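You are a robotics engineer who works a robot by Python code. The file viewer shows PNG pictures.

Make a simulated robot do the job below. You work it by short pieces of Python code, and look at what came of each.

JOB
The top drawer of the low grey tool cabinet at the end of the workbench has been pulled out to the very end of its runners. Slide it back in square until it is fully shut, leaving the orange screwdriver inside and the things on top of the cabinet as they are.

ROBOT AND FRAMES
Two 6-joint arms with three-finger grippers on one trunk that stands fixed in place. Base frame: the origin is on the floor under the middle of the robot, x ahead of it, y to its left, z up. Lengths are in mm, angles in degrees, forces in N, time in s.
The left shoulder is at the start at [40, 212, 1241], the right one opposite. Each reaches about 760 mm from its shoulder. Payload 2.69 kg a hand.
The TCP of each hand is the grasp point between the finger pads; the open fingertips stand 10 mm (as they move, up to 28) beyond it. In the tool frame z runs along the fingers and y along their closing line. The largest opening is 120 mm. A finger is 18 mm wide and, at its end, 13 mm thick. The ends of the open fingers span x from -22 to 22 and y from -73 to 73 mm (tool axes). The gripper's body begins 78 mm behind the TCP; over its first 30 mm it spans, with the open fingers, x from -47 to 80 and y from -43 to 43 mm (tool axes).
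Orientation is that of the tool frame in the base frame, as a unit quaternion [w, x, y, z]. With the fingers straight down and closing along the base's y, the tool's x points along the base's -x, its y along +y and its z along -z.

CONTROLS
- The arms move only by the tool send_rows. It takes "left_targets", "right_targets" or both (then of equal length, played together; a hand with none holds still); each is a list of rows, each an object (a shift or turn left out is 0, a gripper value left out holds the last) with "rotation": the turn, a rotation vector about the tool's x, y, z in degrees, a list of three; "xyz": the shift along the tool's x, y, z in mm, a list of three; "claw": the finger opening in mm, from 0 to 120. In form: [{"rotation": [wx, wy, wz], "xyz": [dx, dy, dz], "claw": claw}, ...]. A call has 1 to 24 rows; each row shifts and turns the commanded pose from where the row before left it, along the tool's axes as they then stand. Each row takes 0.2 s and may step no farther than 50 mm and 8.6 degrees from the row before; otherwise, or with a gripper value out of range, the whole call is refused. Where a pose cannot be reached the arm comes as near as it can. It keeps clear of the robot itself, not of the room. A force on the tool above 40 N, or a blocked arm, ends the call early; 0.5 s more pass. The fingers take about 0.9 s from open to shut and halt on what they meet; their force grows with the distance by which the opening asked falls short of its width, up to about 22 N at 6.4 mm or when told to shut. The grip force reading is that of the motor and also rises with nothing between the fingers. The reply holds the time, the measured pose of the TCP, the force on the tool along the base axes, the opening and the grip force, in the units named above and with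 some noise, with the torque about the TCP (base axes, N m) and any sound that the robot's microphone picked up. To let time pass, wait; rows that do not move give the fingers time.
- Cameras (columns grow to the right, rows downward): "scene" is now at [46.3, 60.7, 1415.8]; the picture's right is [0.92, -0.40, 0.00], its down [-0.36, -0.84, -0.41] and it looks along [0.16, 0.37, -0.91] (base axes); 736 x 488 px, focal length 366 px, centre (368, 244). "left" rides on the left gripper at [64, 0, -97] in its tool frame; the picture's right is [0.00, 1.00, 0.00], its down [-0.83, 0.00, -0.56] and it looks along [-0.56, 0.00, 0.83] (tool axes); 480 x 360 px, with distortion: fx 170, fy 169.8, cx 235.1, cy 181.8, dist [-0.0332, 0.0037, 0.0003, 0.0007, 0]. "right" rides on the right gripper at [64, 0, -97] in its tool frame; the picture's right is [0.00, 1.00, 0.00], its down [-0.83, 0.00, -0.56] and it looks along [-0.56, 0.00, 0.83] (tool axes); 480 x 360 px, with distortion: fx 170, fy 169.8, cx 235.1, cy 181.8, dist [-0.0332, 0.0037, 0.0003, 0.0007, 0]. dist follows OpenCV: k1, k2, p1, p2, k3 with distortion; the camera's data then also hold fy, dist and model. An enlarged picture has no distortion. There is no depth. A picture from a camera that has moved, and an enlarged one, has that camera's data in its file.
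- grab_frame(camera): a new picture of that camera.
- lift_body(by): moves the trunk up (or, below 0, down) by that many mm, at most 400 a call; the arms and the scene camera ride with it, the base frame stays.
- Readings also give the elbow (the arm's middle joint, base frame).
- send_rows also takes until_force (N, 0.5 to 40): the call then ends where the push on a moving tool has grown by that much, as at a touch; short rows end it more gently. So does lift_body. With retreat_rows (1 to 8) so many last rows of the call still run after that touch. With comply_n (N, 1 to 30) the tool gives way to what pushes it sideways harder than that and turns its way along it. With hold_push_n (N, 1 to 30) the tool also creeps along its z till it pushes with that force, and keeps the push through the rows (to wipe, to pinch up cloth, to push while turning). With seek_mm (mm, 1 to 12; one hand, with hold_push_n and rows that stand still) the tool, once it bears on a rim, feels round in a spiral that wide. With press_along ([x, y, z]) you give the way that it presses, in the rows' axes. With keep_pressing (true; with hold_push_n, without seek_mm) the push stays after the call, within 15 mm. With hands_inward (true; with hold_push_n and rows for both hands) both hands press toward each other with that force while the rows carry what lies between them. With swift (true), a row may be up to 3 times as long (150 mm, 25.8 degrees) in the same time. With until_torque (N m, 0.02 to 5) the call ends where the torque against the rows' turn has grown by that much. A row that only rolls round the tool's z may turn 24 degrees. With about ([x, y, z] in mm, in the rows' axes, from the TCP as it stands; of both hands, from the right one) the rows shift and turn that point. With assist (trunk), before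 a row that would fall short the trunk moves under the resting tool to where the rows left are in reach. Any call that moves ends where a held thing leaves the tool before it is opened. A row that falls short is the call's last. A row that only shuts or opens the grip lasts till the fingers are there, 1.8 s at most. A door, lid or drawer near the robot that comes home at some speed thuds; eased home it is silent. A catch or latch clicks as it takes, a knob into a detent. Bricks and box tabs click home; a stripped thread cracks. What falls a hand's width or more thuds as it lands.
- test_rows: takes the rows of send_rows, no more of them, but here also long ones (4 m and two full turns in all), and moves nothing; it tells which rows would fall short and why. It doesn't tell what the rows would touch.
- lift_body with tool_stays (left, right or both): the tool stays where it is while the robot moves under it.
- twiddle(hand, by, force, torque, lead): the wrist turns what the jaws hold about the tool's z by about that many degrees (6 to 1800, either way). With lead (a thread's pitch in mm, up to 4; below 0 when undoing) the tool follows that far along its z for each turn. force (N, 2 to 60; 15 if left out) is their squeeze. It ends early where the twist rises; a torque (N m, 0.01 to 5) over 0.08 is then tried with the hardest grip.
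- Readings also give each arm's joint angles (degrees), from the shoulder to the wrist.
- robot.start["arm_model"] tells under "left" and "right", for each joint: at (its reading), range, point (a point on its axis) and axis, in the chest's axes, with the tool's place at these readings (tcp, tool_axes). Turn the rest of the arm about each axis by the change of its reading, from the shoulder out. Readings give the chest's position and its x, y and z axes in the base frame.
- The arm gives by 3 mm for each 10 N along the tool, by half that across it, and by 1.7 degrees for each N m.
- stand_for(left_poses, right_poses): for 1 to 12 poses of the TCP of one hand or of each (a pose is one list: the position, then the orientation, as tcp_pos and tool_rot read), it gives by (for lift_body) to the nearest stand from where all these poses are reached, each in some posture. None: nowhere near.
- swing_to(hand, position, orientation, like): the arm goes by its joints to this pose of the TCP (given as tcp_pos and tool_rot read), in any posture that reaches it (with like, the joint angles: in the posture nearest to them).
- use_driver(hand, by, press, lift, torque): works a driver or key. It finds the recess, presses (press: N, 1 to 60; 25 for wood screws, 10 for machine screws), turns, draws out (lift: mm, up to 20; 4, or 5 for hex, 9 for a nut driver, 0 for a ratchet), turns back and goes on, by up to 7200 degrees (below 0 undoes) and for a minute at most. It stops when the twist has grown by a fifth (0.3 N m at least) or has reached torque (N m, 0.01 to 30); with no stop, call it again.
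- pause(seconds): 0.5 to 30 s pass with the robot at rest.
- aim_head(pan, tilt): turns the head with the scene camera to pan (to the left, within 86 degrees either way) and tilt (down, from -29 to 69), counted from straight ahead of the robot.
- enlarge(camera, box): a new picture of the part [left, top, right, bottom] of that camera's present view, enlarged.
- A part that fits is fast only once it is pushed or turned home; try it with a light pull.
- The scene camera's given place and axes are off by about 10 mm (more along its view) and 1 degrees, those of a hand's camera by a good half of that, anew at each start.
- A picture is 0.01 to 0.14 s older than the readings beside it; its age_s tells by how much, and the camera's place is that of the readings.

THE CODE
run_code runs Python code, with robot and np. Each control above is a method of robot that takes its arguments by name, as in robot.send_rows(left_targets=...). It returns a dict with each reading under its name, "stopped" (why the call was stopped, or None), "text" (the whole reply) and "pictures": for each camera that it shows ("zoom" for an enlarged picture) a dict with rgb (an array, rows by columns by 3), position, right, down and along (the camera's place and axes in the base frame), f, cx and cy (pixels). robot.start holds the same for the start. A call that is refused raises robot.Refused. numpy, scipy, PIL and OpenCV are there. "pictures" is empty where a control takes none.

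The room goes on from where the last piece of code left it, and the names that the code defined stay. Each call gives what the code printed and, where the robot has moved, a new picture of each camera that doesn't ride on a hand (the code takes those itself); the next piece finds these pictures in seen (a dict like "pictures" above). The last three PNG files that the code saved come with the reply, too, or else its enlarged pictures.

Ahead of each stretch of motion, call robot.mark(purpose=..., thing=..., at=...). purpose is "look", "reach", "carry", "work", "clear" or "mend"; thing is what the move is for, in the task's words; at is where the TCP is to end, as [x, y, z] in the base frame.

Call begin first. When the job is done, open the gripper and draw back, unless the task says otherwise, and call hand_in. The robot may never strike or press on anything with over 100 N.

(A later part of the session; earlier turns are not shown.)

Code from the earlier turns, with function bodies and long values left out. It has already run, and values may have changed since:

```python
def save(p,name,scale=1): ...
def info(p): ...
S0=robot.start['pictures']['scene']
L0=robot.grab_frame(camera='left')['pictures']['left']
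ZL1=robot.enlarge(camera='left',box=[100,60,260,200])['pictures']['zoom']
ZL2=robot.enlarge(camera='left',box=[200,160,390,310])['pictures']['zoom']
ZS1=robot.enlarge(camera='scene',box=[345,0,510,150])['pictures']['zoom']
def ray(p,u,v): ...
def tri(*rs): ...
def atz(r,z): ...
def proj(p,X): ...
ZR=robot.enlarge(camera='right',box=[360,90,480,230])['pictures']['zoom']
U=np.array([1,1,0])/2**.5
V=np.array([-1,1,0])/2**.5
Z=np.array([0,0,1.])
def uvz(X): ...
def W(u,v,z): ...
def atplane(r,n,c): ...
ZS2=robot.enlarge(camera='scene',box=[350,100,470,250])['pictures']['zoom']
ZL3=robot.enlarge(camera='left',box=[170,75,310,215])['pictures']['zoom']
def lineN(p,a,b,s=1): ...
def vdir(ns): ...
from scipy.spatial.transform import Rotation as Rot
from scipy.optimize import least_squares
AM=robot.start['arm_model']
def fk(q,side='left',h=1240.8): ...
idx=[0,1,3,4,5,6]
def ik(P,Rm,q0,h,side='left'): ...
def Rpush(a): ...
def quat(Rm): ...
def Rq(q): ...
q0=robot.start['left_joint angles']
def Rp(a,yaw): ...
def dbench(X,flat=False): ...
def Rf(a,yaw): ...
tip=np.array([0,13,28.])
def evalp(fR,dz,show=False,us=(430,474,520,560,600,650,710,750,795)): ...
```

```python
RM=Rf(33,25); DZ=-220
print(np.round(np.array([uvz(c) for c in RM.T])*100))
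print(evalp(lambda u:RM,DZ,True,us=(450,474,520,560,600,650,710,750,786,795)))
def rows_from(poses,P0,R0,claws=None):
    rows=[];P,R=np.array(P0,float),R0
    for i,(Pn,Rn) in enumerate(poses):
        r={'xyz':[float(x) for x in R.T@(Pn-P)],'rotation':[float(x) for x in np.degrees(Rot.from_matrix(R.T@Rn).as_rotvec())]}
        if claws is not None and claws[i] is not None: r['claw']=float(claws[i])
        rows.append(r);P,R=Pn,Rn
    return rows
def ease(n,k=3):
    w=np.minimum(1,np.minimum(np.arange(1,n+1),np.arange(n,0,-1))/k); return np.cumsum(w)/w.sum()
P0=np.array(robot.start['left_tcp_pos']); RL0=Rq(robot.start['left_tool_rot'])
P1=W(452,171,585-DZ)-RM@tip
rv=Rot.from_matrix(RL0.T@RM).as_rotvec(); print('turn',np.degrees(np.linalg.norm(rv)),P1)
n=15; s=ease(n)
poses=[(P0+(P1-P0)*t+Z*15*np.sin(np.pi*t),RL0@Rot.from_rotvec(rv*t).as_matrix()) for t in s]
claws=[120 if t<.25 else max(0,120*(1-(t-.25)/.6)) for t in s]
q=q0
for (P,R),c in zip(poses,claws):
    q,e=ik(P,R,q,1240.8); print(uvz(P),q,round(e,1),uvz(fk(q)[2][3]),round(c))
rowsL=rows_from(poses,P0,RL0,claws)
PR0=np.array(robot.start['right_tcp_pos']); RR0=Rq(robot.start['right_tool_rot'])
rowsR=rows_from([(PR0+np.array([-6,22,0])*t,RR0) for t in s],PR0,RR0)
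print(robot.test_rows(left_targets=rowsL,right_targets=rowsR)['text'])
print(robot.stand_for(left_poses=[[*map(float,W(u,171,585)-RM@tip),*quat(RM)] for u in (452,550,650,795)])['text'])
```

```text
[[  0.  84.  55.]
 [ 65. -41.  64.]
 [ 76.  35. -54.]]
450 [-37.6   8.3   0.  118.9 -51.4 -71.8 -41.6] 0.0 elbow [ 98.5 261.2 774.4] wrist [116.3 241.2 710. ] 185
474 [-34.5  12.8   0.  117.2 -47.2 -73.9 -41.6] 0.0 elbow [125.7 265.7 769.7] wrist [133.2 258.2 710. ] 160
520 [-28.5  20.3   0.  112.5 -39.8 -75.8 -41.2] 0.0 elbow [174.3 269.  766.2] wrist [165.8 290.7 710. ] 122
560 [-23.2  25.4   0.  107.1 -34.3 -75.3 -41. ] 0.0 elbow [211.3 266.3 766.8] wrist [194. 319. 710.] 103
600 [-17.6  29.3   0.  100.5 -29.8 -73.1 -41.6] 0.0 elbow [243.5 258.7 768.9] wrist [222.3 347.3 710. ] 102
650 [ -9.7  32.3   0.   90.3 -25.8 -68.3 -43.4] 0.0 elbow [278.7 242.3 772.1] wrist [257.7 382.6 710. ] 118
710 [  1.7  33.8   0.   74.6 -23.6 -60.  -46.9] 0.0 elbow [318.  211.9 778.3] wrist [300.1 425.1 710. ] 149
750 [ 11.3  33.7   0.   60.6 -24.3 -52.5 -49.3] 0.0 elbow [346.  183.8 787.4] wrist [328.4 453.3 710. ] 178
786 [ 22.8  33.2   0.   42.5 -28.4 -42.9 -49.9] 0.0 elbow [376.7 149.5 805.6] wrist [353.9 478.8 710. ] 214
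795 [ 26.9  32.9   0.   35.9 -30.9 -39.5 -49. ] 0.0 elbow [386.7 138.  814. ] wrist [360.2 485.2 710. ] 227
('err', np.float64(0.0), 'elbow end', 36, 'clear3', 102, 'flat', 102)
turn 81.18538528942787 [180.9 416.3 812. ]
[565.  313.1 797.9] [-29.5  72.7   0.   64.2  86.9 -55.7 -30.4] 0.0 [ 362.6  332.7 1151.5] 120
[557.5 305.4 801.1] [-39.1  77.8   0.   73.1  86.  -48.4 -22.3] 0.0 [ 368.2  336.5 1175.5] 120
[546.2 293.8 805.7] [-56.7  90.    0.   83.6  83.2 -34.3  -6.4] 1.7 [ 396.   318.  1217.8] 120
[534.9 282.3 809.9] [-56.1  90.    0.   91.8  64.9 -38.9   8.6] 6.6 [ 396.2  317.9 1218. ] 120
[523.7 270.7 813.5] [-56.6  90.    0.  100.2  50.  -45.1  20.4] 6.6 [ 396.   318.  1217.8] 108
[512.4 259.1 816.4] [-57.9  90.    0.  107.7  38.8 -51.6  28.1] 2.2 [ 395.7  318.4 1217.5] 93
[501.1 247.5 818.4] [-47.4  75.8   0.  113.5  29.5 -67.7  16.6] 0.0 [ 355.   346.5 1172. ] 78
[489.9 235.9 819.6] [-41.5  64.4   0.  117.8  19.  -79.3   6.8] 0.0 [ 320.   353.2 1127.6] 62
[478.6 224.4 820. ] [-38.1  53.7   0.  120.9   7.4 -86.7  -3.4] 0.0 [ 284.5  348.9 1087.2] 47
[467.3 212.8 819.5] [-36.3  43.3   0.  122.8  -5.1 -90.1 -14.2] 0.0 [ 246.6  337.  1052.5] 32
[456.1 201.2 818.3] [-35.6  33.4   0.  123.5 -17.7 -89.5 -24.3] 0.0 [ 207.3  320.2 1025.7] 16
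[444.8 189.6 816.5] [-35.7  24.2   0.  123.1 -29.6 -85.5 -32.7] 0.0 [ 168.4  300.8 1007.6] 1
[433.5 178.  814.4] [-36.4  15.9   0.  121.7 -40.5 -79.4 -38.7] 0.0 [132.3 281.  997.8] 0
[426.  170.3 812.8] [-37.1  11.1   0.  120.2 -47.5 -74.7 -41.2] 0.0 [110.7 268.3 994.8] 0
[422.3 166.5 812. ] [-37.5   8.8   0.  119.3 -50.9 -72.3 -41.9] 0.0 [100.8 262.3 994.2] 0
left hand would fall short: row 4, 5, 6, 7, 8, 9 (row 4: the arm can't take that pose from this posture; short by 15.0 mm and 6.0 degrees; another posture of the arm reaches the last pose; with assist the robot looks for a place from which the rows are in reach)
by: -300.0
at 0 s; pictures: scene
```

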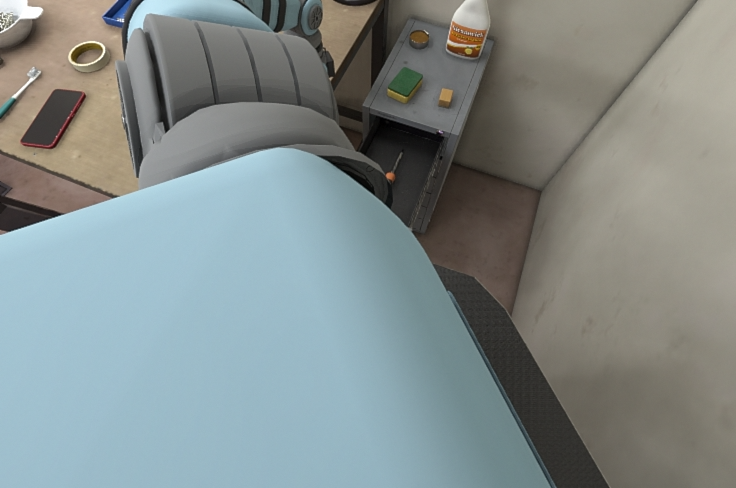

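```python
q1,e=ik(P1,RM,[-37.5,8.8,0,119.3,-50.9,-72.3,-41.9],1240.8)
n=16; s=ease(n)
pa,Ra,_=fk(q0); 
poses=[]
for t in s:
    q=np.array(q0)+(q1-np.array(q0))*t
    p,R,pts=fk(q); p=p+(P0-pa)*(1-t); R=Rot.from_matrix(R).as_matrix()
    poses.append((p,R)); print(uvz(p),'wrist',pts[5],'elbow',uvz(pts[3]))
claws=[120 if t<.25 else max(0,120*(1-(t-.25)/.6)) for t in s]
rowsL=rows_from(poses,P0,RL0,claws)
print([ (round(np.linalg.norm(r['xyz'])),round(np.linalg.norm(r['rotation']),1)) for r in rowsL])
rowsR=rows_from([(PR0+np.array([-6,22,0])*t,RR0) for t in s],PR0,RR0)
print(robot.test_rows(left_targets=rowsL,right_targets=rowsR)['text'])
ext=poses+[(W(u,171,585-DZ)-RM@tip,RM) for u in (500,560,620,680,740,770,786,797)]
print(robot.test_rows(left_targets=rows_from(ext,P0,RL0))['text'])
```

```text
[558.1 317.4 786.1] wrist [ 176.1  617.9 1006.2] elbow [ 358.1  328.2 1133.7]
[537.9 317.6 767.4] wrist [172.7 600.3 986.9] elbow [ 349.   329.2 1121.4]
[510.8 316.  743.1] wrist [167.2 572.3 960.9] elbow [ 334.3  329.9 1103.7]
[487.6 311.7 723. ] wrist [161.5 542.7 938.9] elbow [ 318.3  329.6 1087.1]
[468.4 304.4 706.9] wrist [155.8 512.1 920.7] elbow [ 301.3  328.4 1071.7]
[453.1 294.1 694.8] wrist [150.2 480.9 906.5] elbow [ 283.3  326.2 1057.4]
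[441.4 280.9 687. ] wrist [144.8 449.6 896.3] elbow [ 264.4  323.1 1044.6]
[433.  265.3 683.8] wrist [139.8 418.7 889.8] elbow [ 244.9  318.9 1033. ]
[427.4 247.9 685.7] wrist [135.3 388.5 887. ] elbow [ 224.8  313.8 1023. ]
[424.1 229.8 692.9] wrist [131.3 359.6 887.6] elbow [ 204.2  307.6 1014.4]
[422.7 212.  705.7] wrist [127.7 332.1 891.4] elbow [ 183.4  300.5 1007.3]
[422.6 195.7 724.3] wrist [124.7 306.5 898. ] elbow [ 162.5  292.4 1001.7]
[423.1 182.1 748.5] wrist [122.  282.9 907.2] elbow [141.7 283.3 997.7]
[423.2 172.1 777.9] wrist [119.7 261.6 918.7] elbow [121.1 273.3 995.2]
[422.8 167.8 800.1] wrist [118.3 248.7 927.4] elbow [107.5 266.1 994.4]
[422.3 166.5 812. ] wrist [117.7 242.6 932. ] elbow [100.8 262.3 994.2]
[(15, np.float64(3.0)), (28, np.float64(5.8)), (36, np.float64(8.4)), (31, np.float64(8.0)), (26, np.float64(7.6)), (22, np.float64(7.3)), (19, np.float64(6.9)), (18, np.float64(6.6)), (18, np.float64(6.4)), (20, np.float64(6.2)), (22, np.float64(6.1)), (25, np.float64(6.2)), (28, np.float64(6.3)), (31, np.float64(6.5)), (23, np.float64(4.5)), (12, np.float64(2.3))]
every row is in reach
every row is in reach
at 0 s; pictures: scene
```

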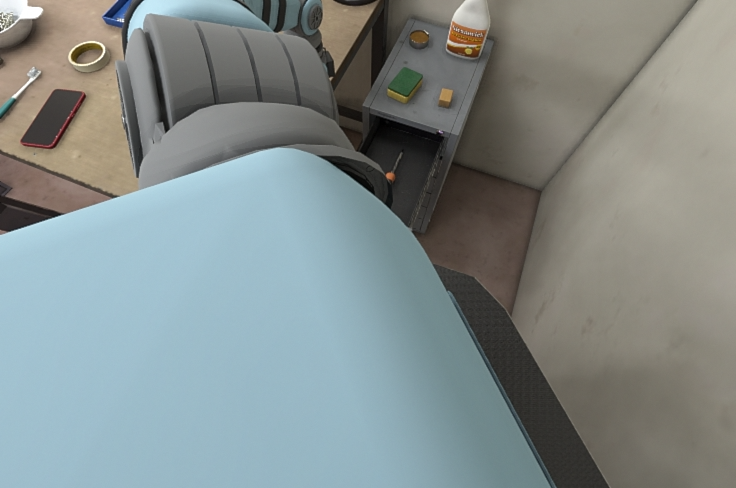

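```python
def handpts(c):
    zt=10+18*(1-(c/120)**2); o=c/2+13
    pts=[[x,y,zt] for x in (-22,22) for y in (o,o-13)]+[[x,-y,zt] for x in (-9,9) for y in (o,o-13)]
    pts+=[[x,y,-35] for x in (-25,25) for y in (o+12,-o-12)]
    pts+=[[x,y,z] for x in (-47,80) for y in (-43,43) for z in (-78,-110)]
    return np.array(pts,float)
def mk(n,pe,dip,back):
    s=ease(n); out=[]
    for t in s:
        tp=t**pe
        P=P0+(P1-P0)*tp-Z*dip*np.sin(np.pi*tp)**2-U*back*np.sin(np.pi*t)
        out.append((P,RL0@Rot.from_rotvec(rv*t).as_matrix()))
    return s,out
for pe,dip,back in [(1,0,0),(1.5,0,0),(1,30,0),(1.2,30,0),(1.5,30,0),(1.2,45,0),(1,30,20),(1.2,30,20)]:
    s,poses=mk(15,pe,dip,back); claws=[120 if t<.3 else max(0,120*(1-(t-.3)/.55)) for t in s]
    q=np.array(q0);Q=[];cl=[]
    for (P,R),c in zip(poses,claws):
        q,e=ik(P,R,q,1240.8);Q.append(q);cl.append(min(dbench(P+R@h) for h in handpts(c)))
    Q=np.array(Q); print(pe,dip,back,'q2max',Q[:,1].max().round(),'q1min',Q[:,0].min().round(),'maxstep',np.abs(np.diff(np.vstack([q0,Q]),axis=0)).max().round(),'clear',np.round(cl)[:8])
```

```text
1 0 0 q2max 87.0 q1min -54.0 maxstep 16.0 clear [ 24.  28.  36.  48.  62.  74.  87. 100.]
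1.5 0 0 q2max 81.0 q1min -48.0 maxstep 13.0 clear [23. 27. 33. 40. 49. 57. 67. 80.]
1 30 0 q2max 77.0 q1min -42.0 maxstep 15.0 clear [23. 26. 30. 36. 47. 60. 75. 90.]
1.2 30 0 q2max 77.0 q1min -43.0 maxstep 14.0 clear [23. 27. 31. 36. 44. 53. 66. 81.]
1.5 30 0 q2max 78.0 q1min -43.0 maxstep 13.0 clear [23. 27. 32. 36. 42. 47. 56. 70.]
1.2 45 0 q2max 76.0 q1min -41.0 maxstep 14.0 clear [23. 26. 29. 33. 38. 48. 63. 79.]
1 30 20 q2max 81.0 q1min -48.0 maxstep 17.0 clear [23. 26. 30. 36. 47. 60. 75. 90.]
1.2 30 20 q2max 82.0 q1min -51.0 maxstep 16.0 clear [23. 27. 31. 36. 44. 53. 66. 81.]
at 0 s; pictures: none, as the robot has not moved
```

```python
s,poses=mk(15,1.2,35,0); claws=[120 if t<.3 else max(0,120*(1-(t-.3)/.55)) for t in s]
rowsL=rows_from(poses,P0,RL0,claws)
rowsR=rows_from([(PR0+np.array([-6,22,0])*t,RR0) for t in s],PR0,RR0)
t=robot.test_rows(left_targets=rowsL,right_targets=rowsR)['text']; print(t)
if t.startswith('every row'):
    robot.mark(purpose='reach',thing='front of the top drawer',at=[float(x) for x in P1])
    r=robot.send_rows(left_targets=rowsL,right_targets=rowsR); print(r['text'])
    L1=robot.grab_frame(camera='left')['pictures']['left']; info(L1); save(L1,'l1.png',2)
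    R1=robot.grab_frame(camera='right')['pictures']['right']; save(R1,'r1.png',2)
```

```text
every row is in reach
t: 3.5
left_tcp_pos: [180.2, 414.8, 811.3]
left_tool_rot: [-0.085, 0.443, 0.759, 0.469]
left_force: [0.3, 1.2, -0.3]
left_torque: [-0.02, 0.0, 0.01]
left_opening: 0.3
left_grasp_force: 15.8
left_joint angles: [-37.5, 8.8, 0.0, 119.6, -50.8, -72.5, -42.2]
left_elbow: [-115.3, 256.4, 992.6]
right_tcp_pos: [258.9, -190.3, 798.3]
right_tool_rot: [-0.001, 0.0, 1.0, 0.0]
right_force: [0.2, 0.0, 0.2]
right_torque: [-0.02, -0.02, -0.04]
right_opening: 120.2
right_grasp_force: 0.1
right_joint angles: [-7.6, -6.5, 0.0, 121.3, -7.1, -113.5, -3.7]
right_elbow: [28.5, -177.7, 947.5]
left joints allow a turn about the tool's z of: [130.0, -210.0]
right joints allow a turn about the tool's z of: [0.0, -50.0]
trunk travel left (down, up): [-368.0, 129.0]
chest position: [-0.3, -0.4, 1240.8]
chest axes: [[1.0, 0.0, -0.0001], [0.0, 1.0, 0.0001], [0.0001, -0.0001, 1.0]]
head pan, tilt: [66.5, 65.9]
{'position': [116.1, 378.4, 900.5], 'right': [0.7559, 0.1646, 0.6336], 'down': [0.3302, -0.9317, -0.1518], 'along': [0.5652, 0.3239, -0.7586], 'f': 170.0, 'cx': 235.1, 'cy': 181.8, 'fy': 169.8, 'dist': [-0.0332, 0.0037, 0.0003, 0.0007, 0.0], 'model': 'radial', 'age_s': 0.027}
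at 4 s; pictures: scene, l1.png, r1.png
```

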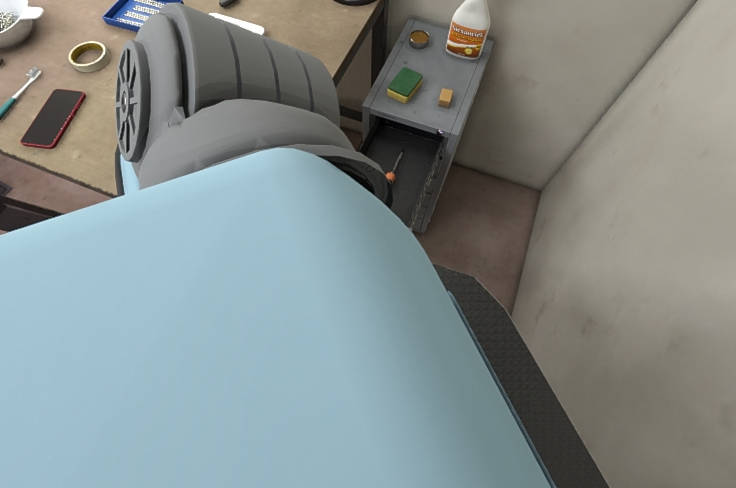

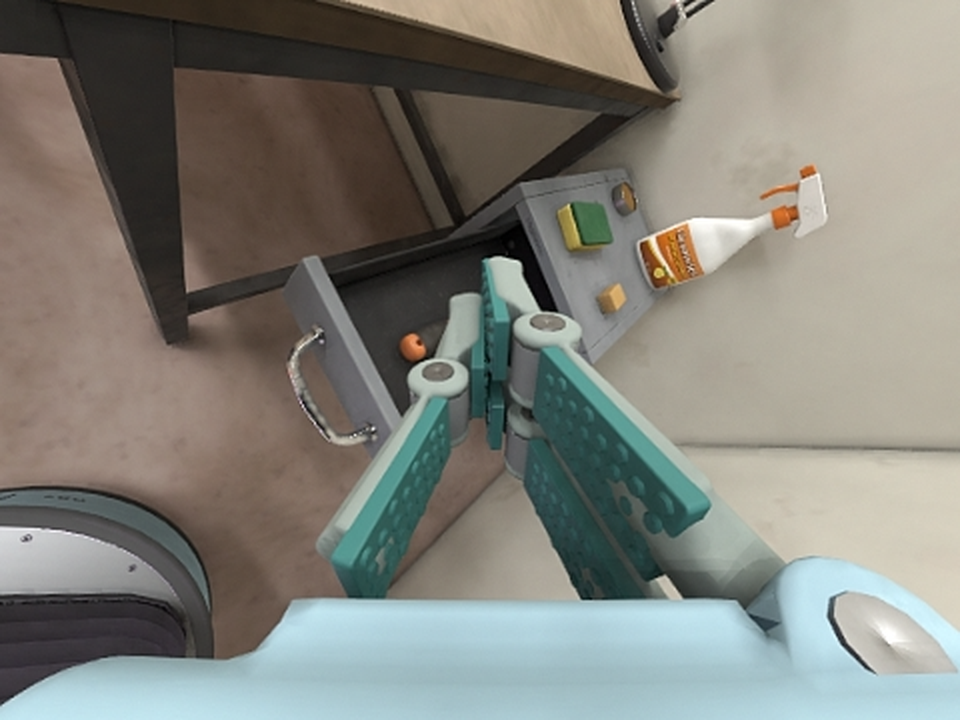

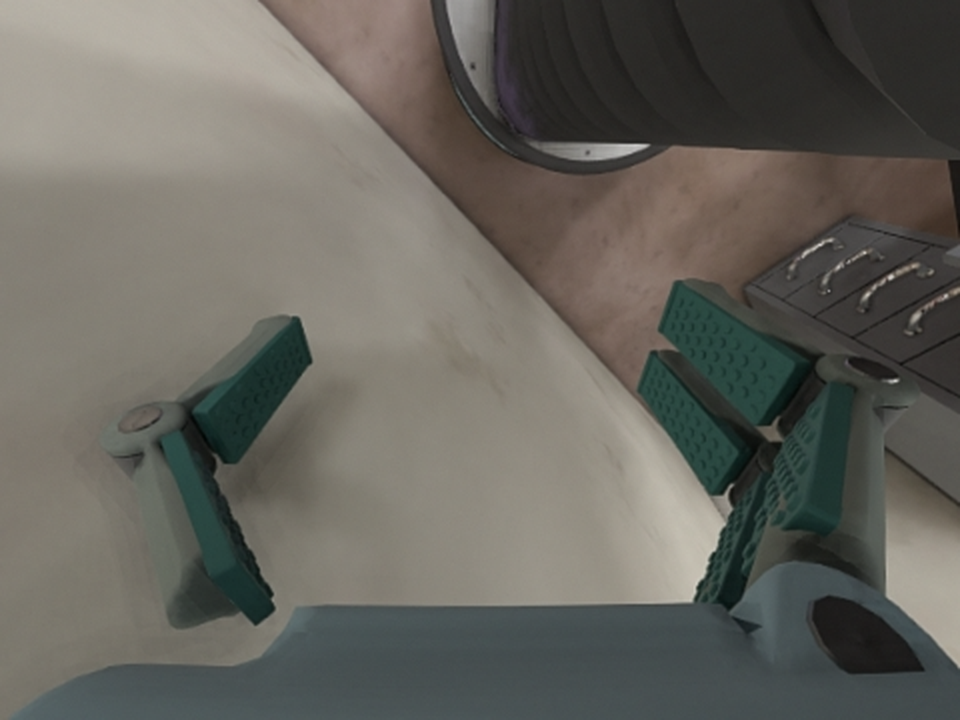

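```python
ZA=robot.enlarge(camera='left',box=[120,115,230,240])['pictures']['zoom']; save(ZA,'za.png',2)
ZB=robot.enlarge(camera='left',box=[225,70,345,200])['pictures']['zoom']; save(ZB,'zb.png',2)
```

```text
at 4 s; pictures: za.png, zb.png
```

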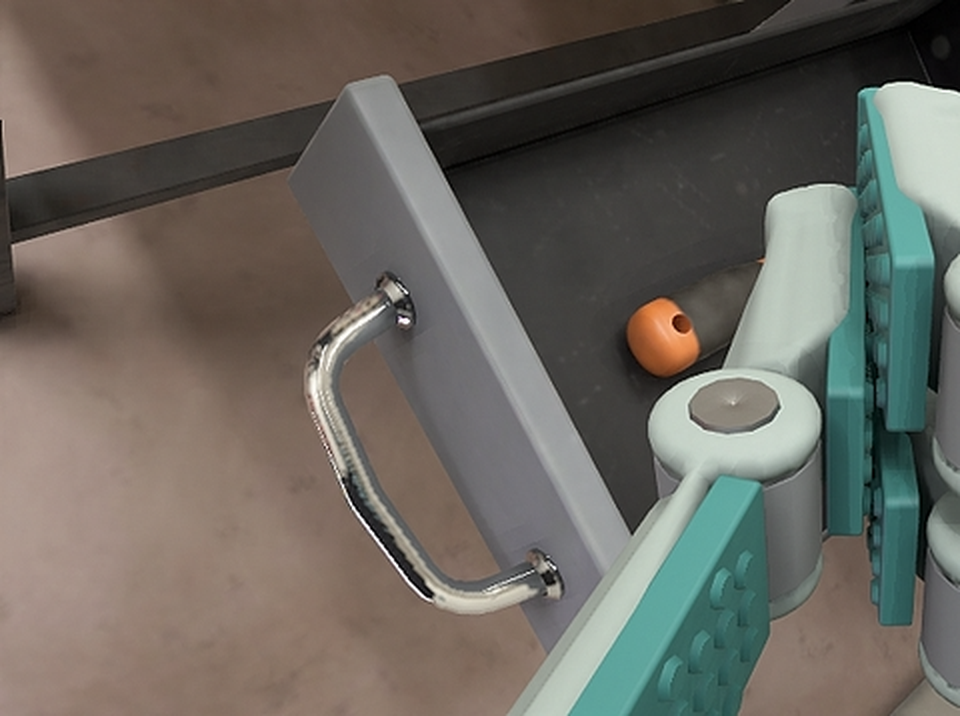

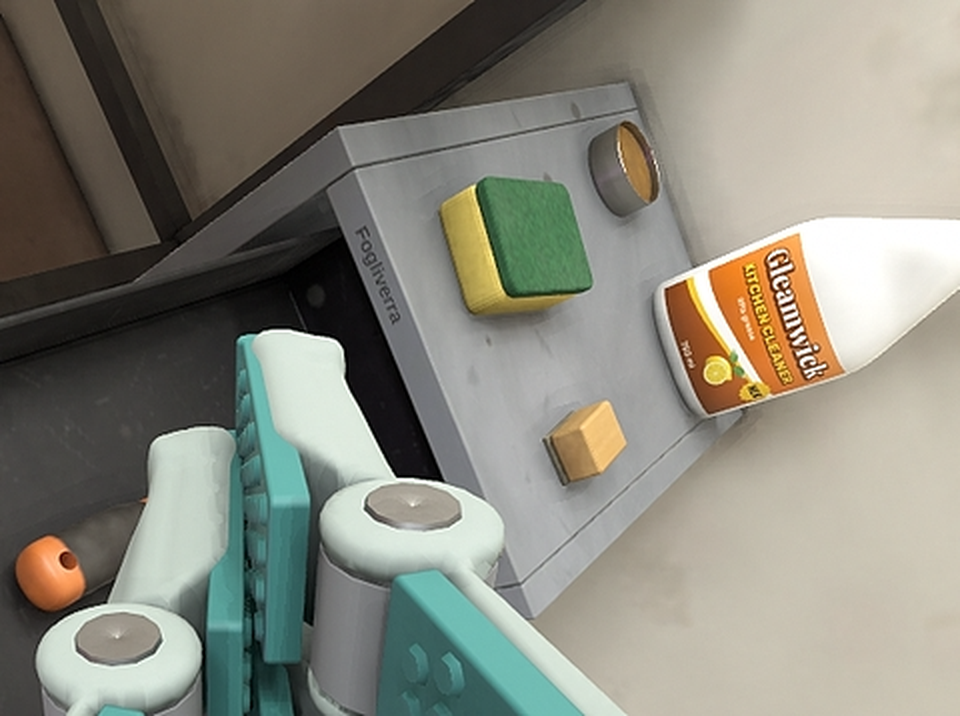

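```python
def r2(p,a,b): return ray(p,a/2,b/2)
for n,a,b in [('front top L',(ZL1,460,141),(ZA,349,83)),('back top L',(ZL1,498,178),(ZA,390,75)),('front bot L',(ZL1,532,124),(ZA,288,181)),('sd hole',(ZL1,547,518),(ZA,682,323)),
   ('cab FL',(ZL2,528,186),(ZB,338,127)),('cab FLin',(ZL2,488,211),(ZB,354,167)),('cab FR',(ZL2,113,443),(ZB,531,617)),('cab FRin',(ZL2,137,430),(ZB,521,586)),('spot',(ZL2,771,463),(ZB,575,110)),
   ('h L corner',(ZL1,300,217),(ZA,327,355)),('h R corner',(ZL1,207,385),(ZA,440,592))]:
    X,e=tri(r2(*a),r2(*b)); print(n,uvz(X),e)
for a in [(398,301),(546,575)]: print('foot',uvz(atplane(r2(ZA,*a),U,473)))
print('top edge',[uvz(atplane(r2(ZA,*a),U,473)) for a in [(355,95),(480,335),(605,568)]])
print('bench edge',[uvz(atplane(r2(L1,*a),V,360)) for a in [(290,0),(480,48),(675,97)]])
print('bench leg',[uvz(atz(r2(L1,*a),0)) for a in [(167,345),(188,340)]])
# fingertip place in the tool frame
Rn=Rq(r['left_tool_rot']);Pn=np.array(r['left_tcp_pos'])
for a,x in [((338,340),22),((262,333),22)]:
    o,d=r2(ZB,*a); o=Rn.T@(o-Pn); d=Rn.T@d; print('tip',o+d*(x-o[0])/d[0])
for a,x in [((775,192),9),((648,425),12)]:
    o,d=r2(ZA,*a); o=Rn.T@(o-Pn); d=Rn.T@d; print('thumb',o+d*(x-o[0])/d[0])
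```

```text
front top L [474.9 281.5 600.4] [4.1, 4.1]
back top L [488.6 281.1 599.4] [4.0, 4.0]
front bot L [475.4 281.1 505.7] [4.4, 4.4]
sd hole [578.  167.3 548.7] [5.1, 5.1]
cab FL [796.2 305.2 621.6] [5.0, 5.0]
cab FLin [796.2 283.9 621.5] [5.0, 5.0]
cab FR [795.   21.7 620.2] [5.0, 5.0]
cab FRin [797.3  40.4 619.8] [5.4, 5.4]
spot [1099.4  291.   618.9] [4.7, 4.7]
h L corner [440.8 211.3 563.2] [4.0, 4.0]
h R corner [439.5 121.1 550.1] [2.4, 2.4]
foot [473.  216.1 562. ]
foot [473.  106.  560.8]
top edge [array([473. , 271.4, 611.6]), array([473. , 193. , 609.8]), array([473. , 108.7, 610.4])]
bench edge [array([471.9, 360. , 745.9]), array([624.1, 360. , 745.6]), array([1171. ,  360. ,  755.8])]
bench leg [array([387.5, 363.5,   0. ]), array([423.5, 359.5,   0. ])]
tip [22.  22.8 45.7]
tip [22.  11.2 49.5]
thumb [ 9.  -5.3 39.9]
thumb [ 12.  -14.4 -23.4]
at 4 s; pictures: none, as the robot has not moved
```

```python
# model: u0 (front), v0 (centre), yaw, half width, height, depth, drawer front u, its top z, half width, bottom z, handle z, handle half span
def pt(name,m):
    u0,v0,yaw,hw,H,D,ud,zt,hd,zb,zh,hs=m
    loc={'FL':(0,hw,H),'FR':(0,-hw,H),'BL':(D,hw,H),'BR':(D,-hw,H),'fL':(0,hw,0),'fR':(0,-hw,0),
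         'dTL':(ud,hd,zt),'dBL':(ud,hd,zb),'hL':(ud,hs,zh),'hR':(ud,-hs,zh)}[name]
    c,s_=np.cos(np.radians(yaw)),np.sin(np.radians(yaw))
    return W(u0+c*loc[0]-s_*loc[1],v0+s_*loc[0]+c*loc[1],loc[2])
obs=[('L',ZL2,528/2,186/2,'FL'),('L',ZL2,113/2,443/2,'FR'),('L',ZL3,607/2,243/2,'fL'),('L',ZL1,460/2,141/2,'dTL'),('L',ZL1,532/2,124/2,'dBL'),
('L',ZB,338/2,127/2,'FL'),('L',ZB,531/2,617/2,'FR'),('L',ZB,629/2,83/2,'BL'),('L',ZA,349/2,83/2,'dTL'),('L',ZA,288/2,181/2,'dBL'),('L',ZA,398/2,301/2,'hL'),('L',ZA,546/2,575/2,'hR'),
('S',ZS1,157,342,'FL'),('S',ZS1,468,440,'FR'),('S',ZS1,312,58,'BL'),('S',ZS1,585,131,'BR'),('S',ZS2,665/1.6,698/1.6,'fR'),
('R',ZR,374/2,280/2,'fR'),('R',ZR,665/2,92/2,'fL')]
def adj(p,c):
    A=np.c_[p['right'],p['down'],p['along']]; B=A@Rot.from_rotvec(np.radians(c[3:])).as_matrix()
    q=dict(p); q['position']=np.array(p['position'])+A@c[:3]; q['right'],q['down'],q['along']=B.T; return q
def res(x):
    m=x[:12]; C={'L':x[12:18],'S':x[18:24],'R':x[24:30]}; out=[]
    for k,p,a,b,nm in obs: out+=list((proj(adj(p,C[k]),pt(nm,m))-[a,b])/p['f']/0.003)
    out+=list(C['L']/[4,4,4,.45,.45,.45])+list(C['R']/[4,4,4,.45,.45,.45])+list(C['S']/[7,7,12,.7,.7,.7])
    out.append((m[10]-(m[7]+m[9])/2)/5)
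    return np.array(out)
x0=np.r_[790,170,0,140,625,400,-315,605,116,510,557,56,np.zeros(18)]
sol=least_squares(res,x0); cov=np.linalg.inv(sol.jac.T@sol.jac)
np.set_printoptions(precision=2,suppress=True)
print(sol.x[:12]);print(np.sqrt(np.diag(cov))[:12]);print(sol.x[12:].reshape(3,6));print(sol.fun)
M=sol.x[:12]; CL=sol.x[12:18]
for nm in ('dTL','hL','hR'): print(nm,uvz(pt(nm,M)))
print('bench edge',[uvz(tri(r2(adj(L1,CL),*a),r2(adj(ZL1,CL),*b))[0]) for a,b in [((290,0),(668,0))]])
n0=lineN(adj(ZL1,CL),(668,0),(958,330),2); n1=lineN(adj(L1,CL),(290,0),(480,48),2)
print(uvz(np.linalg.solve(np.array([n0,n1,U]),[n0@adj(ZL1,CL)['position'],n1@adj(L1,CL)['position'],520])))
```

```text
[ 784.01  162.76   -0.04  139.31  622.94  401.49 -316.6   603.18  114.8
  510.36  553.89   55.46]
[3.7  2.4  0.32 1.11 2.82 5.76 2.84 3.07 1.19 3.88 3.74 0.9 ]
[[-6.34  1.14 -0.31 -0.1  -0.32 -0.19]
 [ 1.54  5.08  2.97 -0.43  0.2  -0.33]
 [-0.26  0.46  0.51 -0.15 -0.15  0.03]]
[-0.26 -0.18  0.52  0.02 -0.17 -0.09 -0.11  0.54  0.06 -0.05  0.19  0.4
  0.82  0.66 -0.21 -0.17 -0.28  0.17 -0.7  -0.31  0.02 -0.46  0.03 -0.52
  0.23  0.6   0.14  0.18 -0.43 -0.26  0.16 -0.08 -0.07 -0.26  0.07  0.12
 -0.1  -0.04 -1.59  0.29 -0.08 -0.23 -0.71 -0.43 -0.06  0.11  0.13 -0.33
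 -0.34  0.07  0.22  0.73  0.25 -0.62  0.29 -0.47 -0.58]
dTL [467.5  277.8  603.18]
hL [467.46 218.46 553.89]
hR [467.37 107.54 553.89]
bench edge [array([488.32, 363.05, 729.12])]
[520.   353.02 748.47]
at 4 s; pictures: none, as the robot has not moved
```

```python
Pn=np.array(r['left_tcp_pos']);Rn=Rq(r['left_tool_rot'])
th=np.array([[x,y,z] for x in (-9,0,9) for z,y in [(zz,-13-10*max(0,(15-zz))/45) for zz in np.linspace(-30,28,20)]]+[[-22,y,z] for y in (0,13) for z in np.linspace(-30,28,20)])
def hclear(P):
    E=np.array([uvz(P+Rn@h) for h in th]); return np.min(np.hypot(E[:,0]-425.5,E[:,2]-554))-6.5
print('tip now',uvz(Pn+Rn@tip),'handle clearance after lowering',hclear(Pn-208*Z),'at contact',hclear(W(467.5,163,587)-Rn@tip))
robot.mark(purpose='reach',thing='front of the top drawer',at=[float(x) for x in Pn-208*Z])
r=robot.lift_body(by=-208); print(r['text'])
L2=robot.grab_frame(camera='left')['pictures']['left']; save(L2,'l2.png',2)
ZC=robot.enlarge(camera='left',box=[130,60,330,260])['pictures']['zoom']; save(ZC,'zc.png',2)
```

```text
tip now [450.45 170.43 804.31] handle clearance after lowering 15.842542784862747 at contact 16.73484387505406
t: 6.0
left_tcp_pos: [181.7, 416.2, 654.6]
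left_tool_rot: [-0.085, 0.444, 0.759, 0.468]
left_force: [0.2, 0.2, -0.5]
left_torque: [0.04, 0.01, 0.0]
left_opening: 0.3
left_grasp_force: 15.7
left_joint angles: [-37.5, 8.9, 0.0, 119.8, -50.5, -72.7, -42.4]
left_elbow: [-114.0, 257.3, 833.7]
right_tcp_pos: [258.4, -189.7, 640.7]
right_tool_rot: [-0.001, 0.0, 1.0, 0.0]
right_force: [0.7, 0.1, 0.3]
right_torque: [-0.01, 0.01, 0.0]
right_opening: 120.2
right_grasp_force: 0.1
right_joint angles: [-7.5, -6.7, 0.0, 121.4, -7.3, -113.7, -3.8]
right_elbow: [27.6, -174.8, 788.4]
right hand out of reach, approached as far as the arm can: row 1 (row 1: the arm would meet the robot's body; short by 48.0 mm and 0.0 degrees)
trunk travel left (down, up): [-208.0, 289.0]
chest position: [-0.1, -0.7, 1081.4]
chest axes: [[1.0, 0.0, 0.0], [0.0, 1.0, 0.0], [0.0, 0.0, 1.0]]
head pan, tilt: [66.5, 65.9]
at 6 s; pictures: scene, l2.png, zc.png
```

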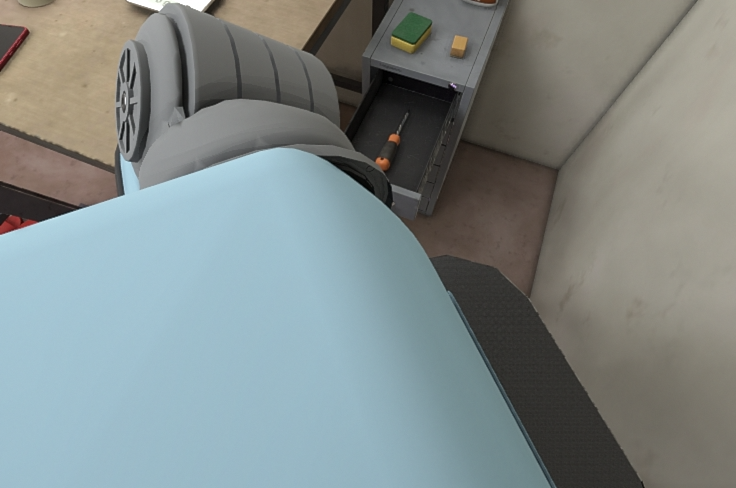

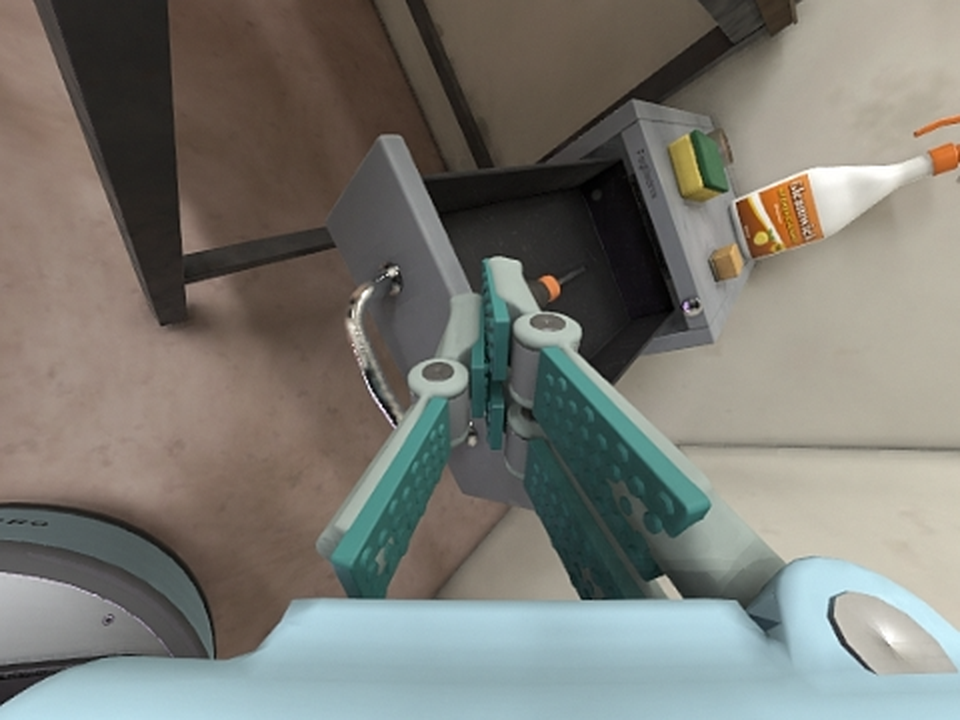

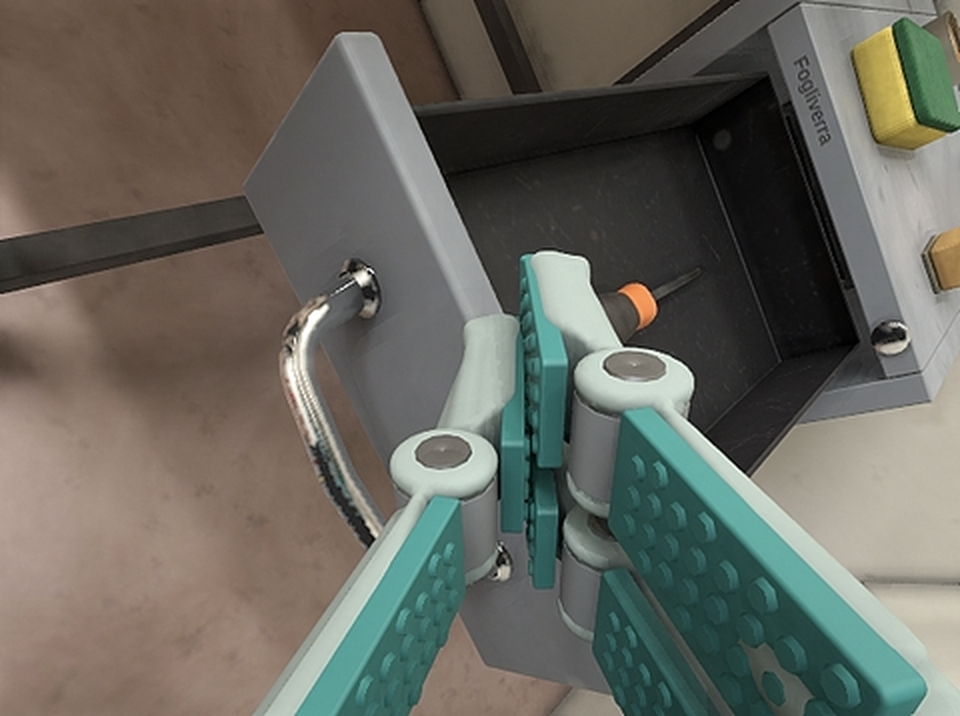

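```python
PR=np.array(r['right_tcp_pos']);RR=Rq(r['right_tool_rot'])
def tr(d,Rn_=None):
    return robot.test_rows(right_targets=rows_from([(PR+np.array(x,float),RR if Rn_ is None else Rn_) for x in d],PR,RR))['text']
print('up',tr([[0,0,16],[0,0,32],[0,0,50]]))
print('down',tr([[0,0,-16],[0,0,-32],[0,0,-50]]))
for a in (20,35,50,70): print('fwd',a,tr([U*a,U*a-Z*25,U*a-Z*55]))
print('back out',tr([[6,-12,0],[6,-12,-25],[6,-12,-55]]))
for dz in (0,25,50):
    print(ik(PR+Z*dz,RR,r['right_joint angles'],1081.4,'right'))
# reach of the left hand at the present height
for a,yw in [(33,25),(35,10),(40,0),(35,0)]:
    Rm=Rf(a,yw); print(a,yw,ik(W(790,163,588)-Rm@tip,Rm,[20,33,0,45,-20,-42,-49],1081.4))
```

```text
up right hand would fall short: row 1, 2, 3 (row 1: the arm would meet the robot's body; short by 16.0 mm and 0.0 degrees; the last pose is in reach with the trunk moved by 50.0 mm; with assist the robot looks for a place from which the rows are in reach)
down every row is in reach
fwd 20 right hand would fall short: row 1 (row 1: the arm would meet the robot's body; short by 20.0 mm and 0.0 degrees; no clear posture reaches the last pose from here; it does with the tool turned by [0.0, 15.0, 0.0] degrees about the base axes; with assist the robot looks for a place from which the rows are in reach)
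fwd 35 right hand would fall short: row 1 (row 1: the arm would meet the robot's body; short by 35.0 mm and 0.0 degrees; the last pose is in reach with the trunk moved by 150.0 mm; with assist the robot looks for a place from which the rows are in reach)
fwd 50 right hand would fall short: row 1 (row 1: the arm would meet the robot's body; short by 50.0 mm and 0.0 degrees; the last pose is in reach with the trunk moved by 150.0 mm; with assist the robot looks for a place from which the rows are in reach)
fwd 70 right hand would fall short: row 1, 2, 3 (row 1: the arm would meet the robot's body; short by 70.0 mm and 0.0 degrees; the last pose is in reach with the trunk moved by 150.0 mm; with assist the robot looks for a place from which the rows are in reach)
back out every row is in reach
(array([  -7.44,   -6.79,    0.  ,  121.61,   -7.39, -114.05,   -3.9 ]), np.float64(1.1155714005629078e-13))
(array([  -8.5 ,   -9.81,    0.  ,  126.74,  -11.88, -115.  ,   -7.02]), np.float64(12.700225157847047))
(array([  -9.23,  -16.87,    0.  ,  131.58,  -22.28, -115.  ,  -14.26]), np.float64(25.471903931066652))
33 25 (array([ 34.85,  29.25,   0.  ,  12.05, -54.56, -26.09, -26.82]), np.float64(18.399513671578717))
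35 10 (array([ 31.31,  32.85,   0.  ,  12.05, -56.74, -10.97,  -7.13]), np.float64(7.014781811445732))
40 0 (array([ 30.69,  36.76,   0.  ,  12.05,  39.94,  -5.46, -91.45]), np.float64(4.40546920688211))
35 0 (array([  28.6 ,   35.46,    0.  ,   12.05, -139.03,   -1.57,   88.46]), np.float64(6.758359295537631))
at 6 s; pictures: scene
```

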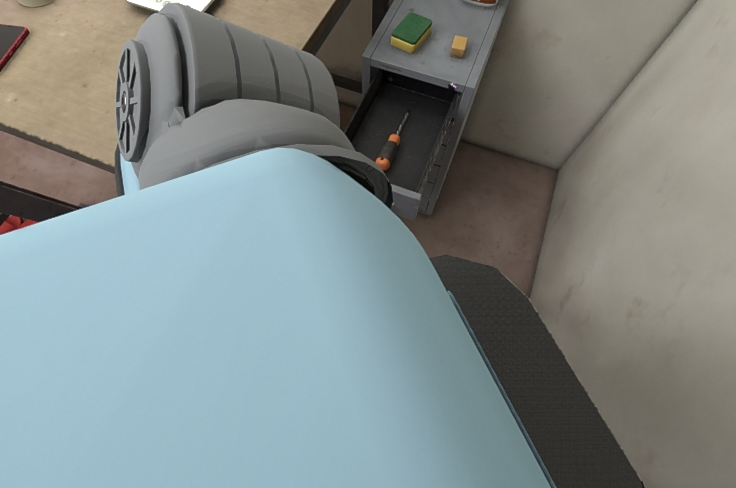

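```python
for tgt in ([250,-212,630],[245,-215,630],[240,-220,625]):
    tgt=np.array(tgt,float); q,e=ik(tgt,RR,r['right_joint angles'],1081.4,'right')
    print(tgt,uvz(tgt),q,round(e,1),'elbow',fk(q,'right',1081.4)[2][3])
    print(tr([(tgt-PR)*.5,tgt-PR,tgt-PR-50*Z]))
    for d in (50,60):
        print(robot.stand_for(left_poses=[[*map(float,W(u,163,587)-RM@tip),*quat(RM)] for u in (467,780)],right_poses=[[*map(float,tgt-d*Z),*quat(RR)]])['text'])
# refit with the third view
obs+=[('L',ZC,341/2,36/2,'dTL'),('L',ZC,243/2,187/2,'dBL'),('L',ZC,362/2,288/2,'hL'),('L',ZC,930/2,402/2,'FR'),('L',L2,633/2,99/2,'FL')]
sol=least_squares(res,sol.x); cov=np.linalg.inv(sol.jac.T@sol.jac)
print(sol.x[:12]);print(np.sqrt(np.diag(cov))[:12]);print(sol.x[12:].reshape(3,6));print(np.abs(sol.fun).max())
M=sol.x[:12]; CL=sol.x[12:18]
for nm in ('dTL','hL','hR'): print(nm,uvz(pt(nm,M)))
```

```text
[ 250. -212.  630.] [  26.87 -326.68  630.  ] [  -9.61   -0.1     0.    121.3    -0.12 -111.81   -0.07] 0.0 elbow [  18.26 -211.78  787.77]
every row is in reach
by: None
by: None
[ 245. -215.  630.] [  21.21 -325.27  630.  ] [ -10.61    0.8     0.    122.19    0.84 -111.7     0.45] 0.0 elbow [  13.15 -216.42  788.22]
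every row is in reach
by: None
by: None
[ 240. -220.  625.] [  14.14 -325.27  625.  ] [ -11.89    2.31    0.    122.04    2.4  -110.25    1.3 ] 0.0 elbow [   6.69 -224.12  789.09]
every row is in reach
by: None
by: None
[ 782.64  163.47    0.06  138.93  623.96  399.02 -315.36  601.59  114.08
  510.84  555.16   55.31]
[2.84 2.22 0.29 0.78 2.58 4.84 1.87 2.61 0.82 2.9  2.87 0.66]
[[-6.55  1.02  0.07 -0.09 -0.31 -0.34]
 [ 1.77  4.26  3.66 -0.49  0.15 -0.4 ]
 [-0.06  0.21  0.56 -0.13 -0.14 -0.02]]
1.6362529036570437
dTL [467.17 277.23 601.59]
hL [467.23 218.46 555.16]
hR [467.34 107.84 555.16]
at 6 s; pictures: scene
```

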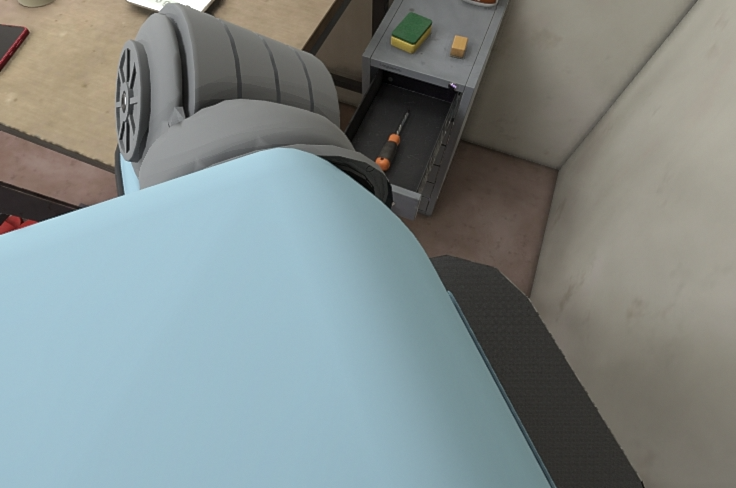

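```python
def sf(**k): return robot.stand_for(**k)['text']
for u in (467,600,740,780): print('left',u,sf(left_poses=[[*map(float,W(u,163,587)-RM@tip),*quat(RM)]]))
for z in (630,600,580,550,520,490,450):
    print('right',z,sf(right_poses=[[245.,-215.,float(z),*quat(RR)]]))
for z in (580,550,520,490,450):
    print('both',z,sf(left_poses=[[*map(float,W(780,163,587)-RM@tip),*quat(RM)]],right_poses=[[245.,-215.,float(z),*quat(RR)]]))
```

```text
left 467 by: 0.0
left 600 by: -100.0
left 740 by: -200.0
left 780 by: -200.0
right 630 by: 0.0
right 600 by: 0.0
right 580 by: 0.0
right 550 by: 0.0
right 520 by: 0.0
right 490 by: 0.0
right 450 by: -100.0
both 580 by: None
both 550 by: None
both 520 by: -100.0
both 490 by: -100.0
both 450 by: -100.0
at 6 s; pictures: scene
```

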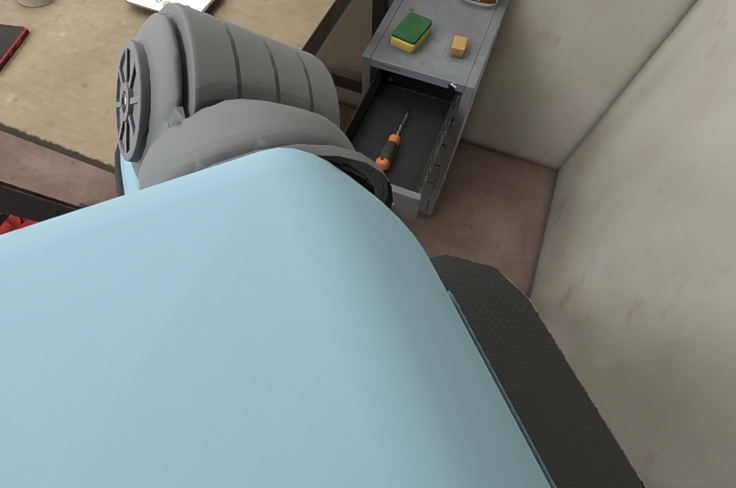

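```python
tgt=np.array([245,-215,625.])
robot.mark(purpose='mend',thing='idle right arm, clear of the body so that the trunk can sink',at=[float(x) for x in tgt])
r=robot.send_rows(right_targets=rows_from([(PR+(tgt-PR)*t,RR) for t in (.25,.75,1)],PR,RR)); print(r['stopped'],r['right_tcp_pos'],r['right_force'],r['right_elbow'])
if r['stopped'] is None:
    robot.mark(purpose='reach',thing='front of the top drawer',at=[float(x) for x in np.array(r['left_tcp_pos'])-52*Z])
    r=robot.lift_body(by=-52); print(r['text'])
    L3=robot.grab_frame(camera='left')['pictures']['left']; save(L3,'l3.png',2)
    print('tip',uvz(np.array(r['left_tcp_pos'])+Rq(r['left_tool_rot'])@tip))
```

```text
None [246.0, -215.3, 623.8] [1.2, 0.1, 0.0] [14.4, -216.4, 789.3]
t: 8.2
left_tcp_pos: [181.5, 415.3, 602.7]
left_tool_rot: [-0.085, 0.444, 0.759, 0.468]
left_force: [0.6, 0.4, 0.8]
left_torque: [-0.01, 0.0, -0.02]
left_opening: 0.3
left_grasp_force: 16.5
left_joint angles: [-37.4, 9.0, 0.0, 119.7, -50.5, -72.6, -42.3]
left_elbow: [-113.2, 257.3, 786.1]
right_tcp_pos: [247.1, -214.2, 573.0]
right_tool_rot: [-0.001, 0.0, 1.0, 0.0]
right_force: [0.1, 0.3, 0.0]
right_torque: [0.0, 0.01, 0.02]
right_opening: 120.2
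right_grasp_force: 0.0
right_joint angles: [-10.8, 0.9, 0.0, 120.9, 0.9, -110.0, 0.5]
right_elbow: [13.9, -215.8, 738.4]
trunk travel left (down, up): [-156.0, 341.0]
chest position: [-0.3, 0.0, 1029.5]
chest axes: [[1.0, 0.0, 0.0], [0.0, 1.0, 0.0], [0.0, 0.0, 1.0]]
head pan, tilt: [66.5, 65.9]
tip [451.71 169.82 595.64]
at 8 s; pictures: scene, l3.png
```

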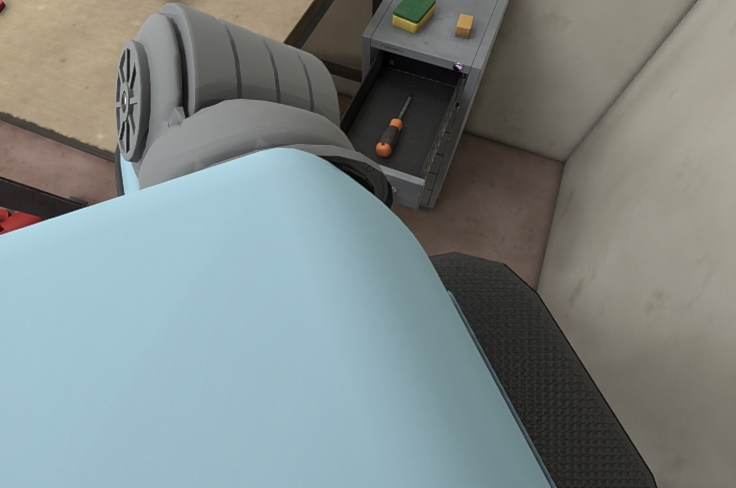

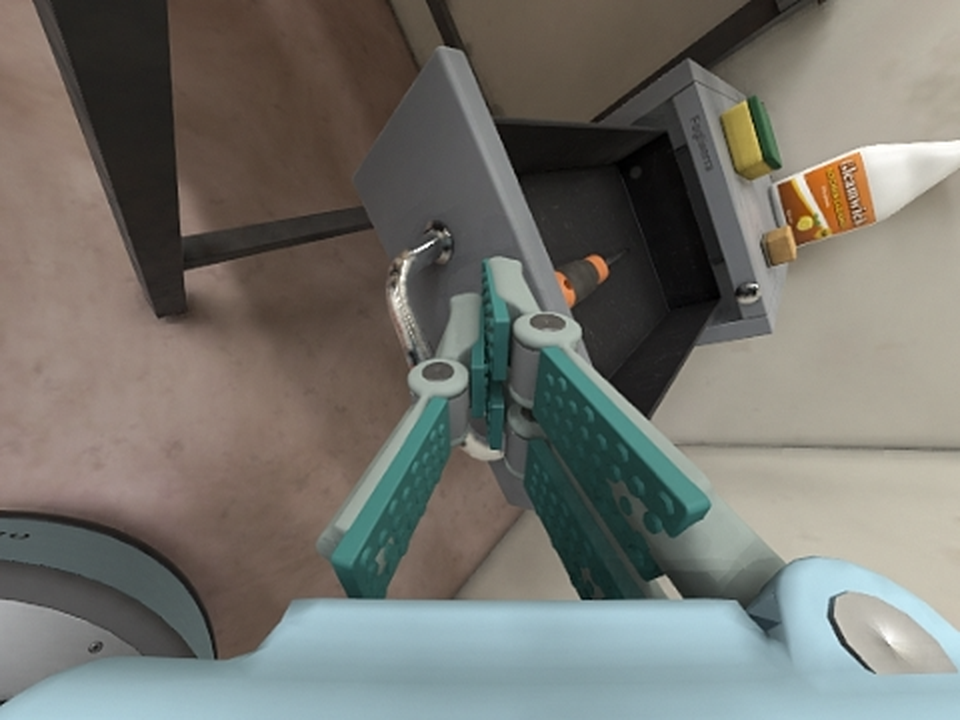

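```python
def cur(r): return np.array(r['left_tcp_pos']),Rq(r['left_tool_rot'])
def tcp(u,v=163.2,z=585.5): return W(u,v,z)-RM@tip
def st(r):
    P,R=cur(r); print('stopped',r['stopped'],'| tip',uvz(P+R@tip),'F',uvz(np.array(r['left_force'])),'T',uvz(np.array(r['left_torque'])),'elbow',uvz(np.array(r['left_elbow'])))
P,R=cur(r)
print(robot.test_rows(left_targets=rows_from([(tcp(u),RM) for u in (465,520,580,640,700,750,783,792)],P,R))['text'])
poses=[(tcp(457,165.5,589),RM),(tcp(464),RM)]+[(tcp(u),RM) for u in (474,484,494,504)]
robot.mark(purpose='work',thing='top drawer',at=[float(x) for x in tcp(783)])
r=robot.send_rows(left_targets=rows_from(poses,P,R),until_force=22); print(r['text']); st(r)
L4=robot.grab_frame(camera='left')['pictures']['left']; save(L4,'l4.png',2)
```

```text
every row is in reach
t: 10.9
left_tcp_pos: [222.6, 447.5, 592.2]
left_tool_rot: [-0.086, 0.443, 0.759, 0.47]
left_force: [-1.9, -1.6, -1.2]
left_torque: [-0.04, -0.01, -0.02]
left_opening: 0.3
left_grasp_force: 16.5
left_joint angles: [-29.3, 15.7, 0.0, 112.3, -44.0, -74.1, -41.7]
left_elbow: [-74.0, 293.2, 769.9]
right_tcp_pos: [247.0, -214.4, 572.6]
right_tool_rot: [-0.001, 0.0, 1.0, 0.0]
right_force: [0.9, 0.6, -0.4]
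right_torque: [-0.01, 0.02, 0.0]
right_opening: 120.2
right_grasp_force: 0.1
right_joint angles: [-10.9, 0.9, 0.0, 120.8, 0.9, -109.9, 0.5]
right_elbow: [13.5, -217.3, 736.0]
left joints allow a turn about the tool's z of: [130.0, -210.0]
trunk travel left (down, up): [-156.0, 341.0]
chest position: [-0.2, -0.2, 1029.6]
chest axes: [[1.0, 0.0, -0.0001], [0.0, 1.0, 0.0002], [0.0001, -0.0002, 1.0]]
head pan, tilt: [66.5, 65.9]
stopped None | tip [503.56 163.6  585.26] F [-2.47  0.21 -1.2 ] T [-0.04  0.02 -0.02] elbow [155.   259.65 769.9 ]
at 11 s; pictures: scene, l4.png
```

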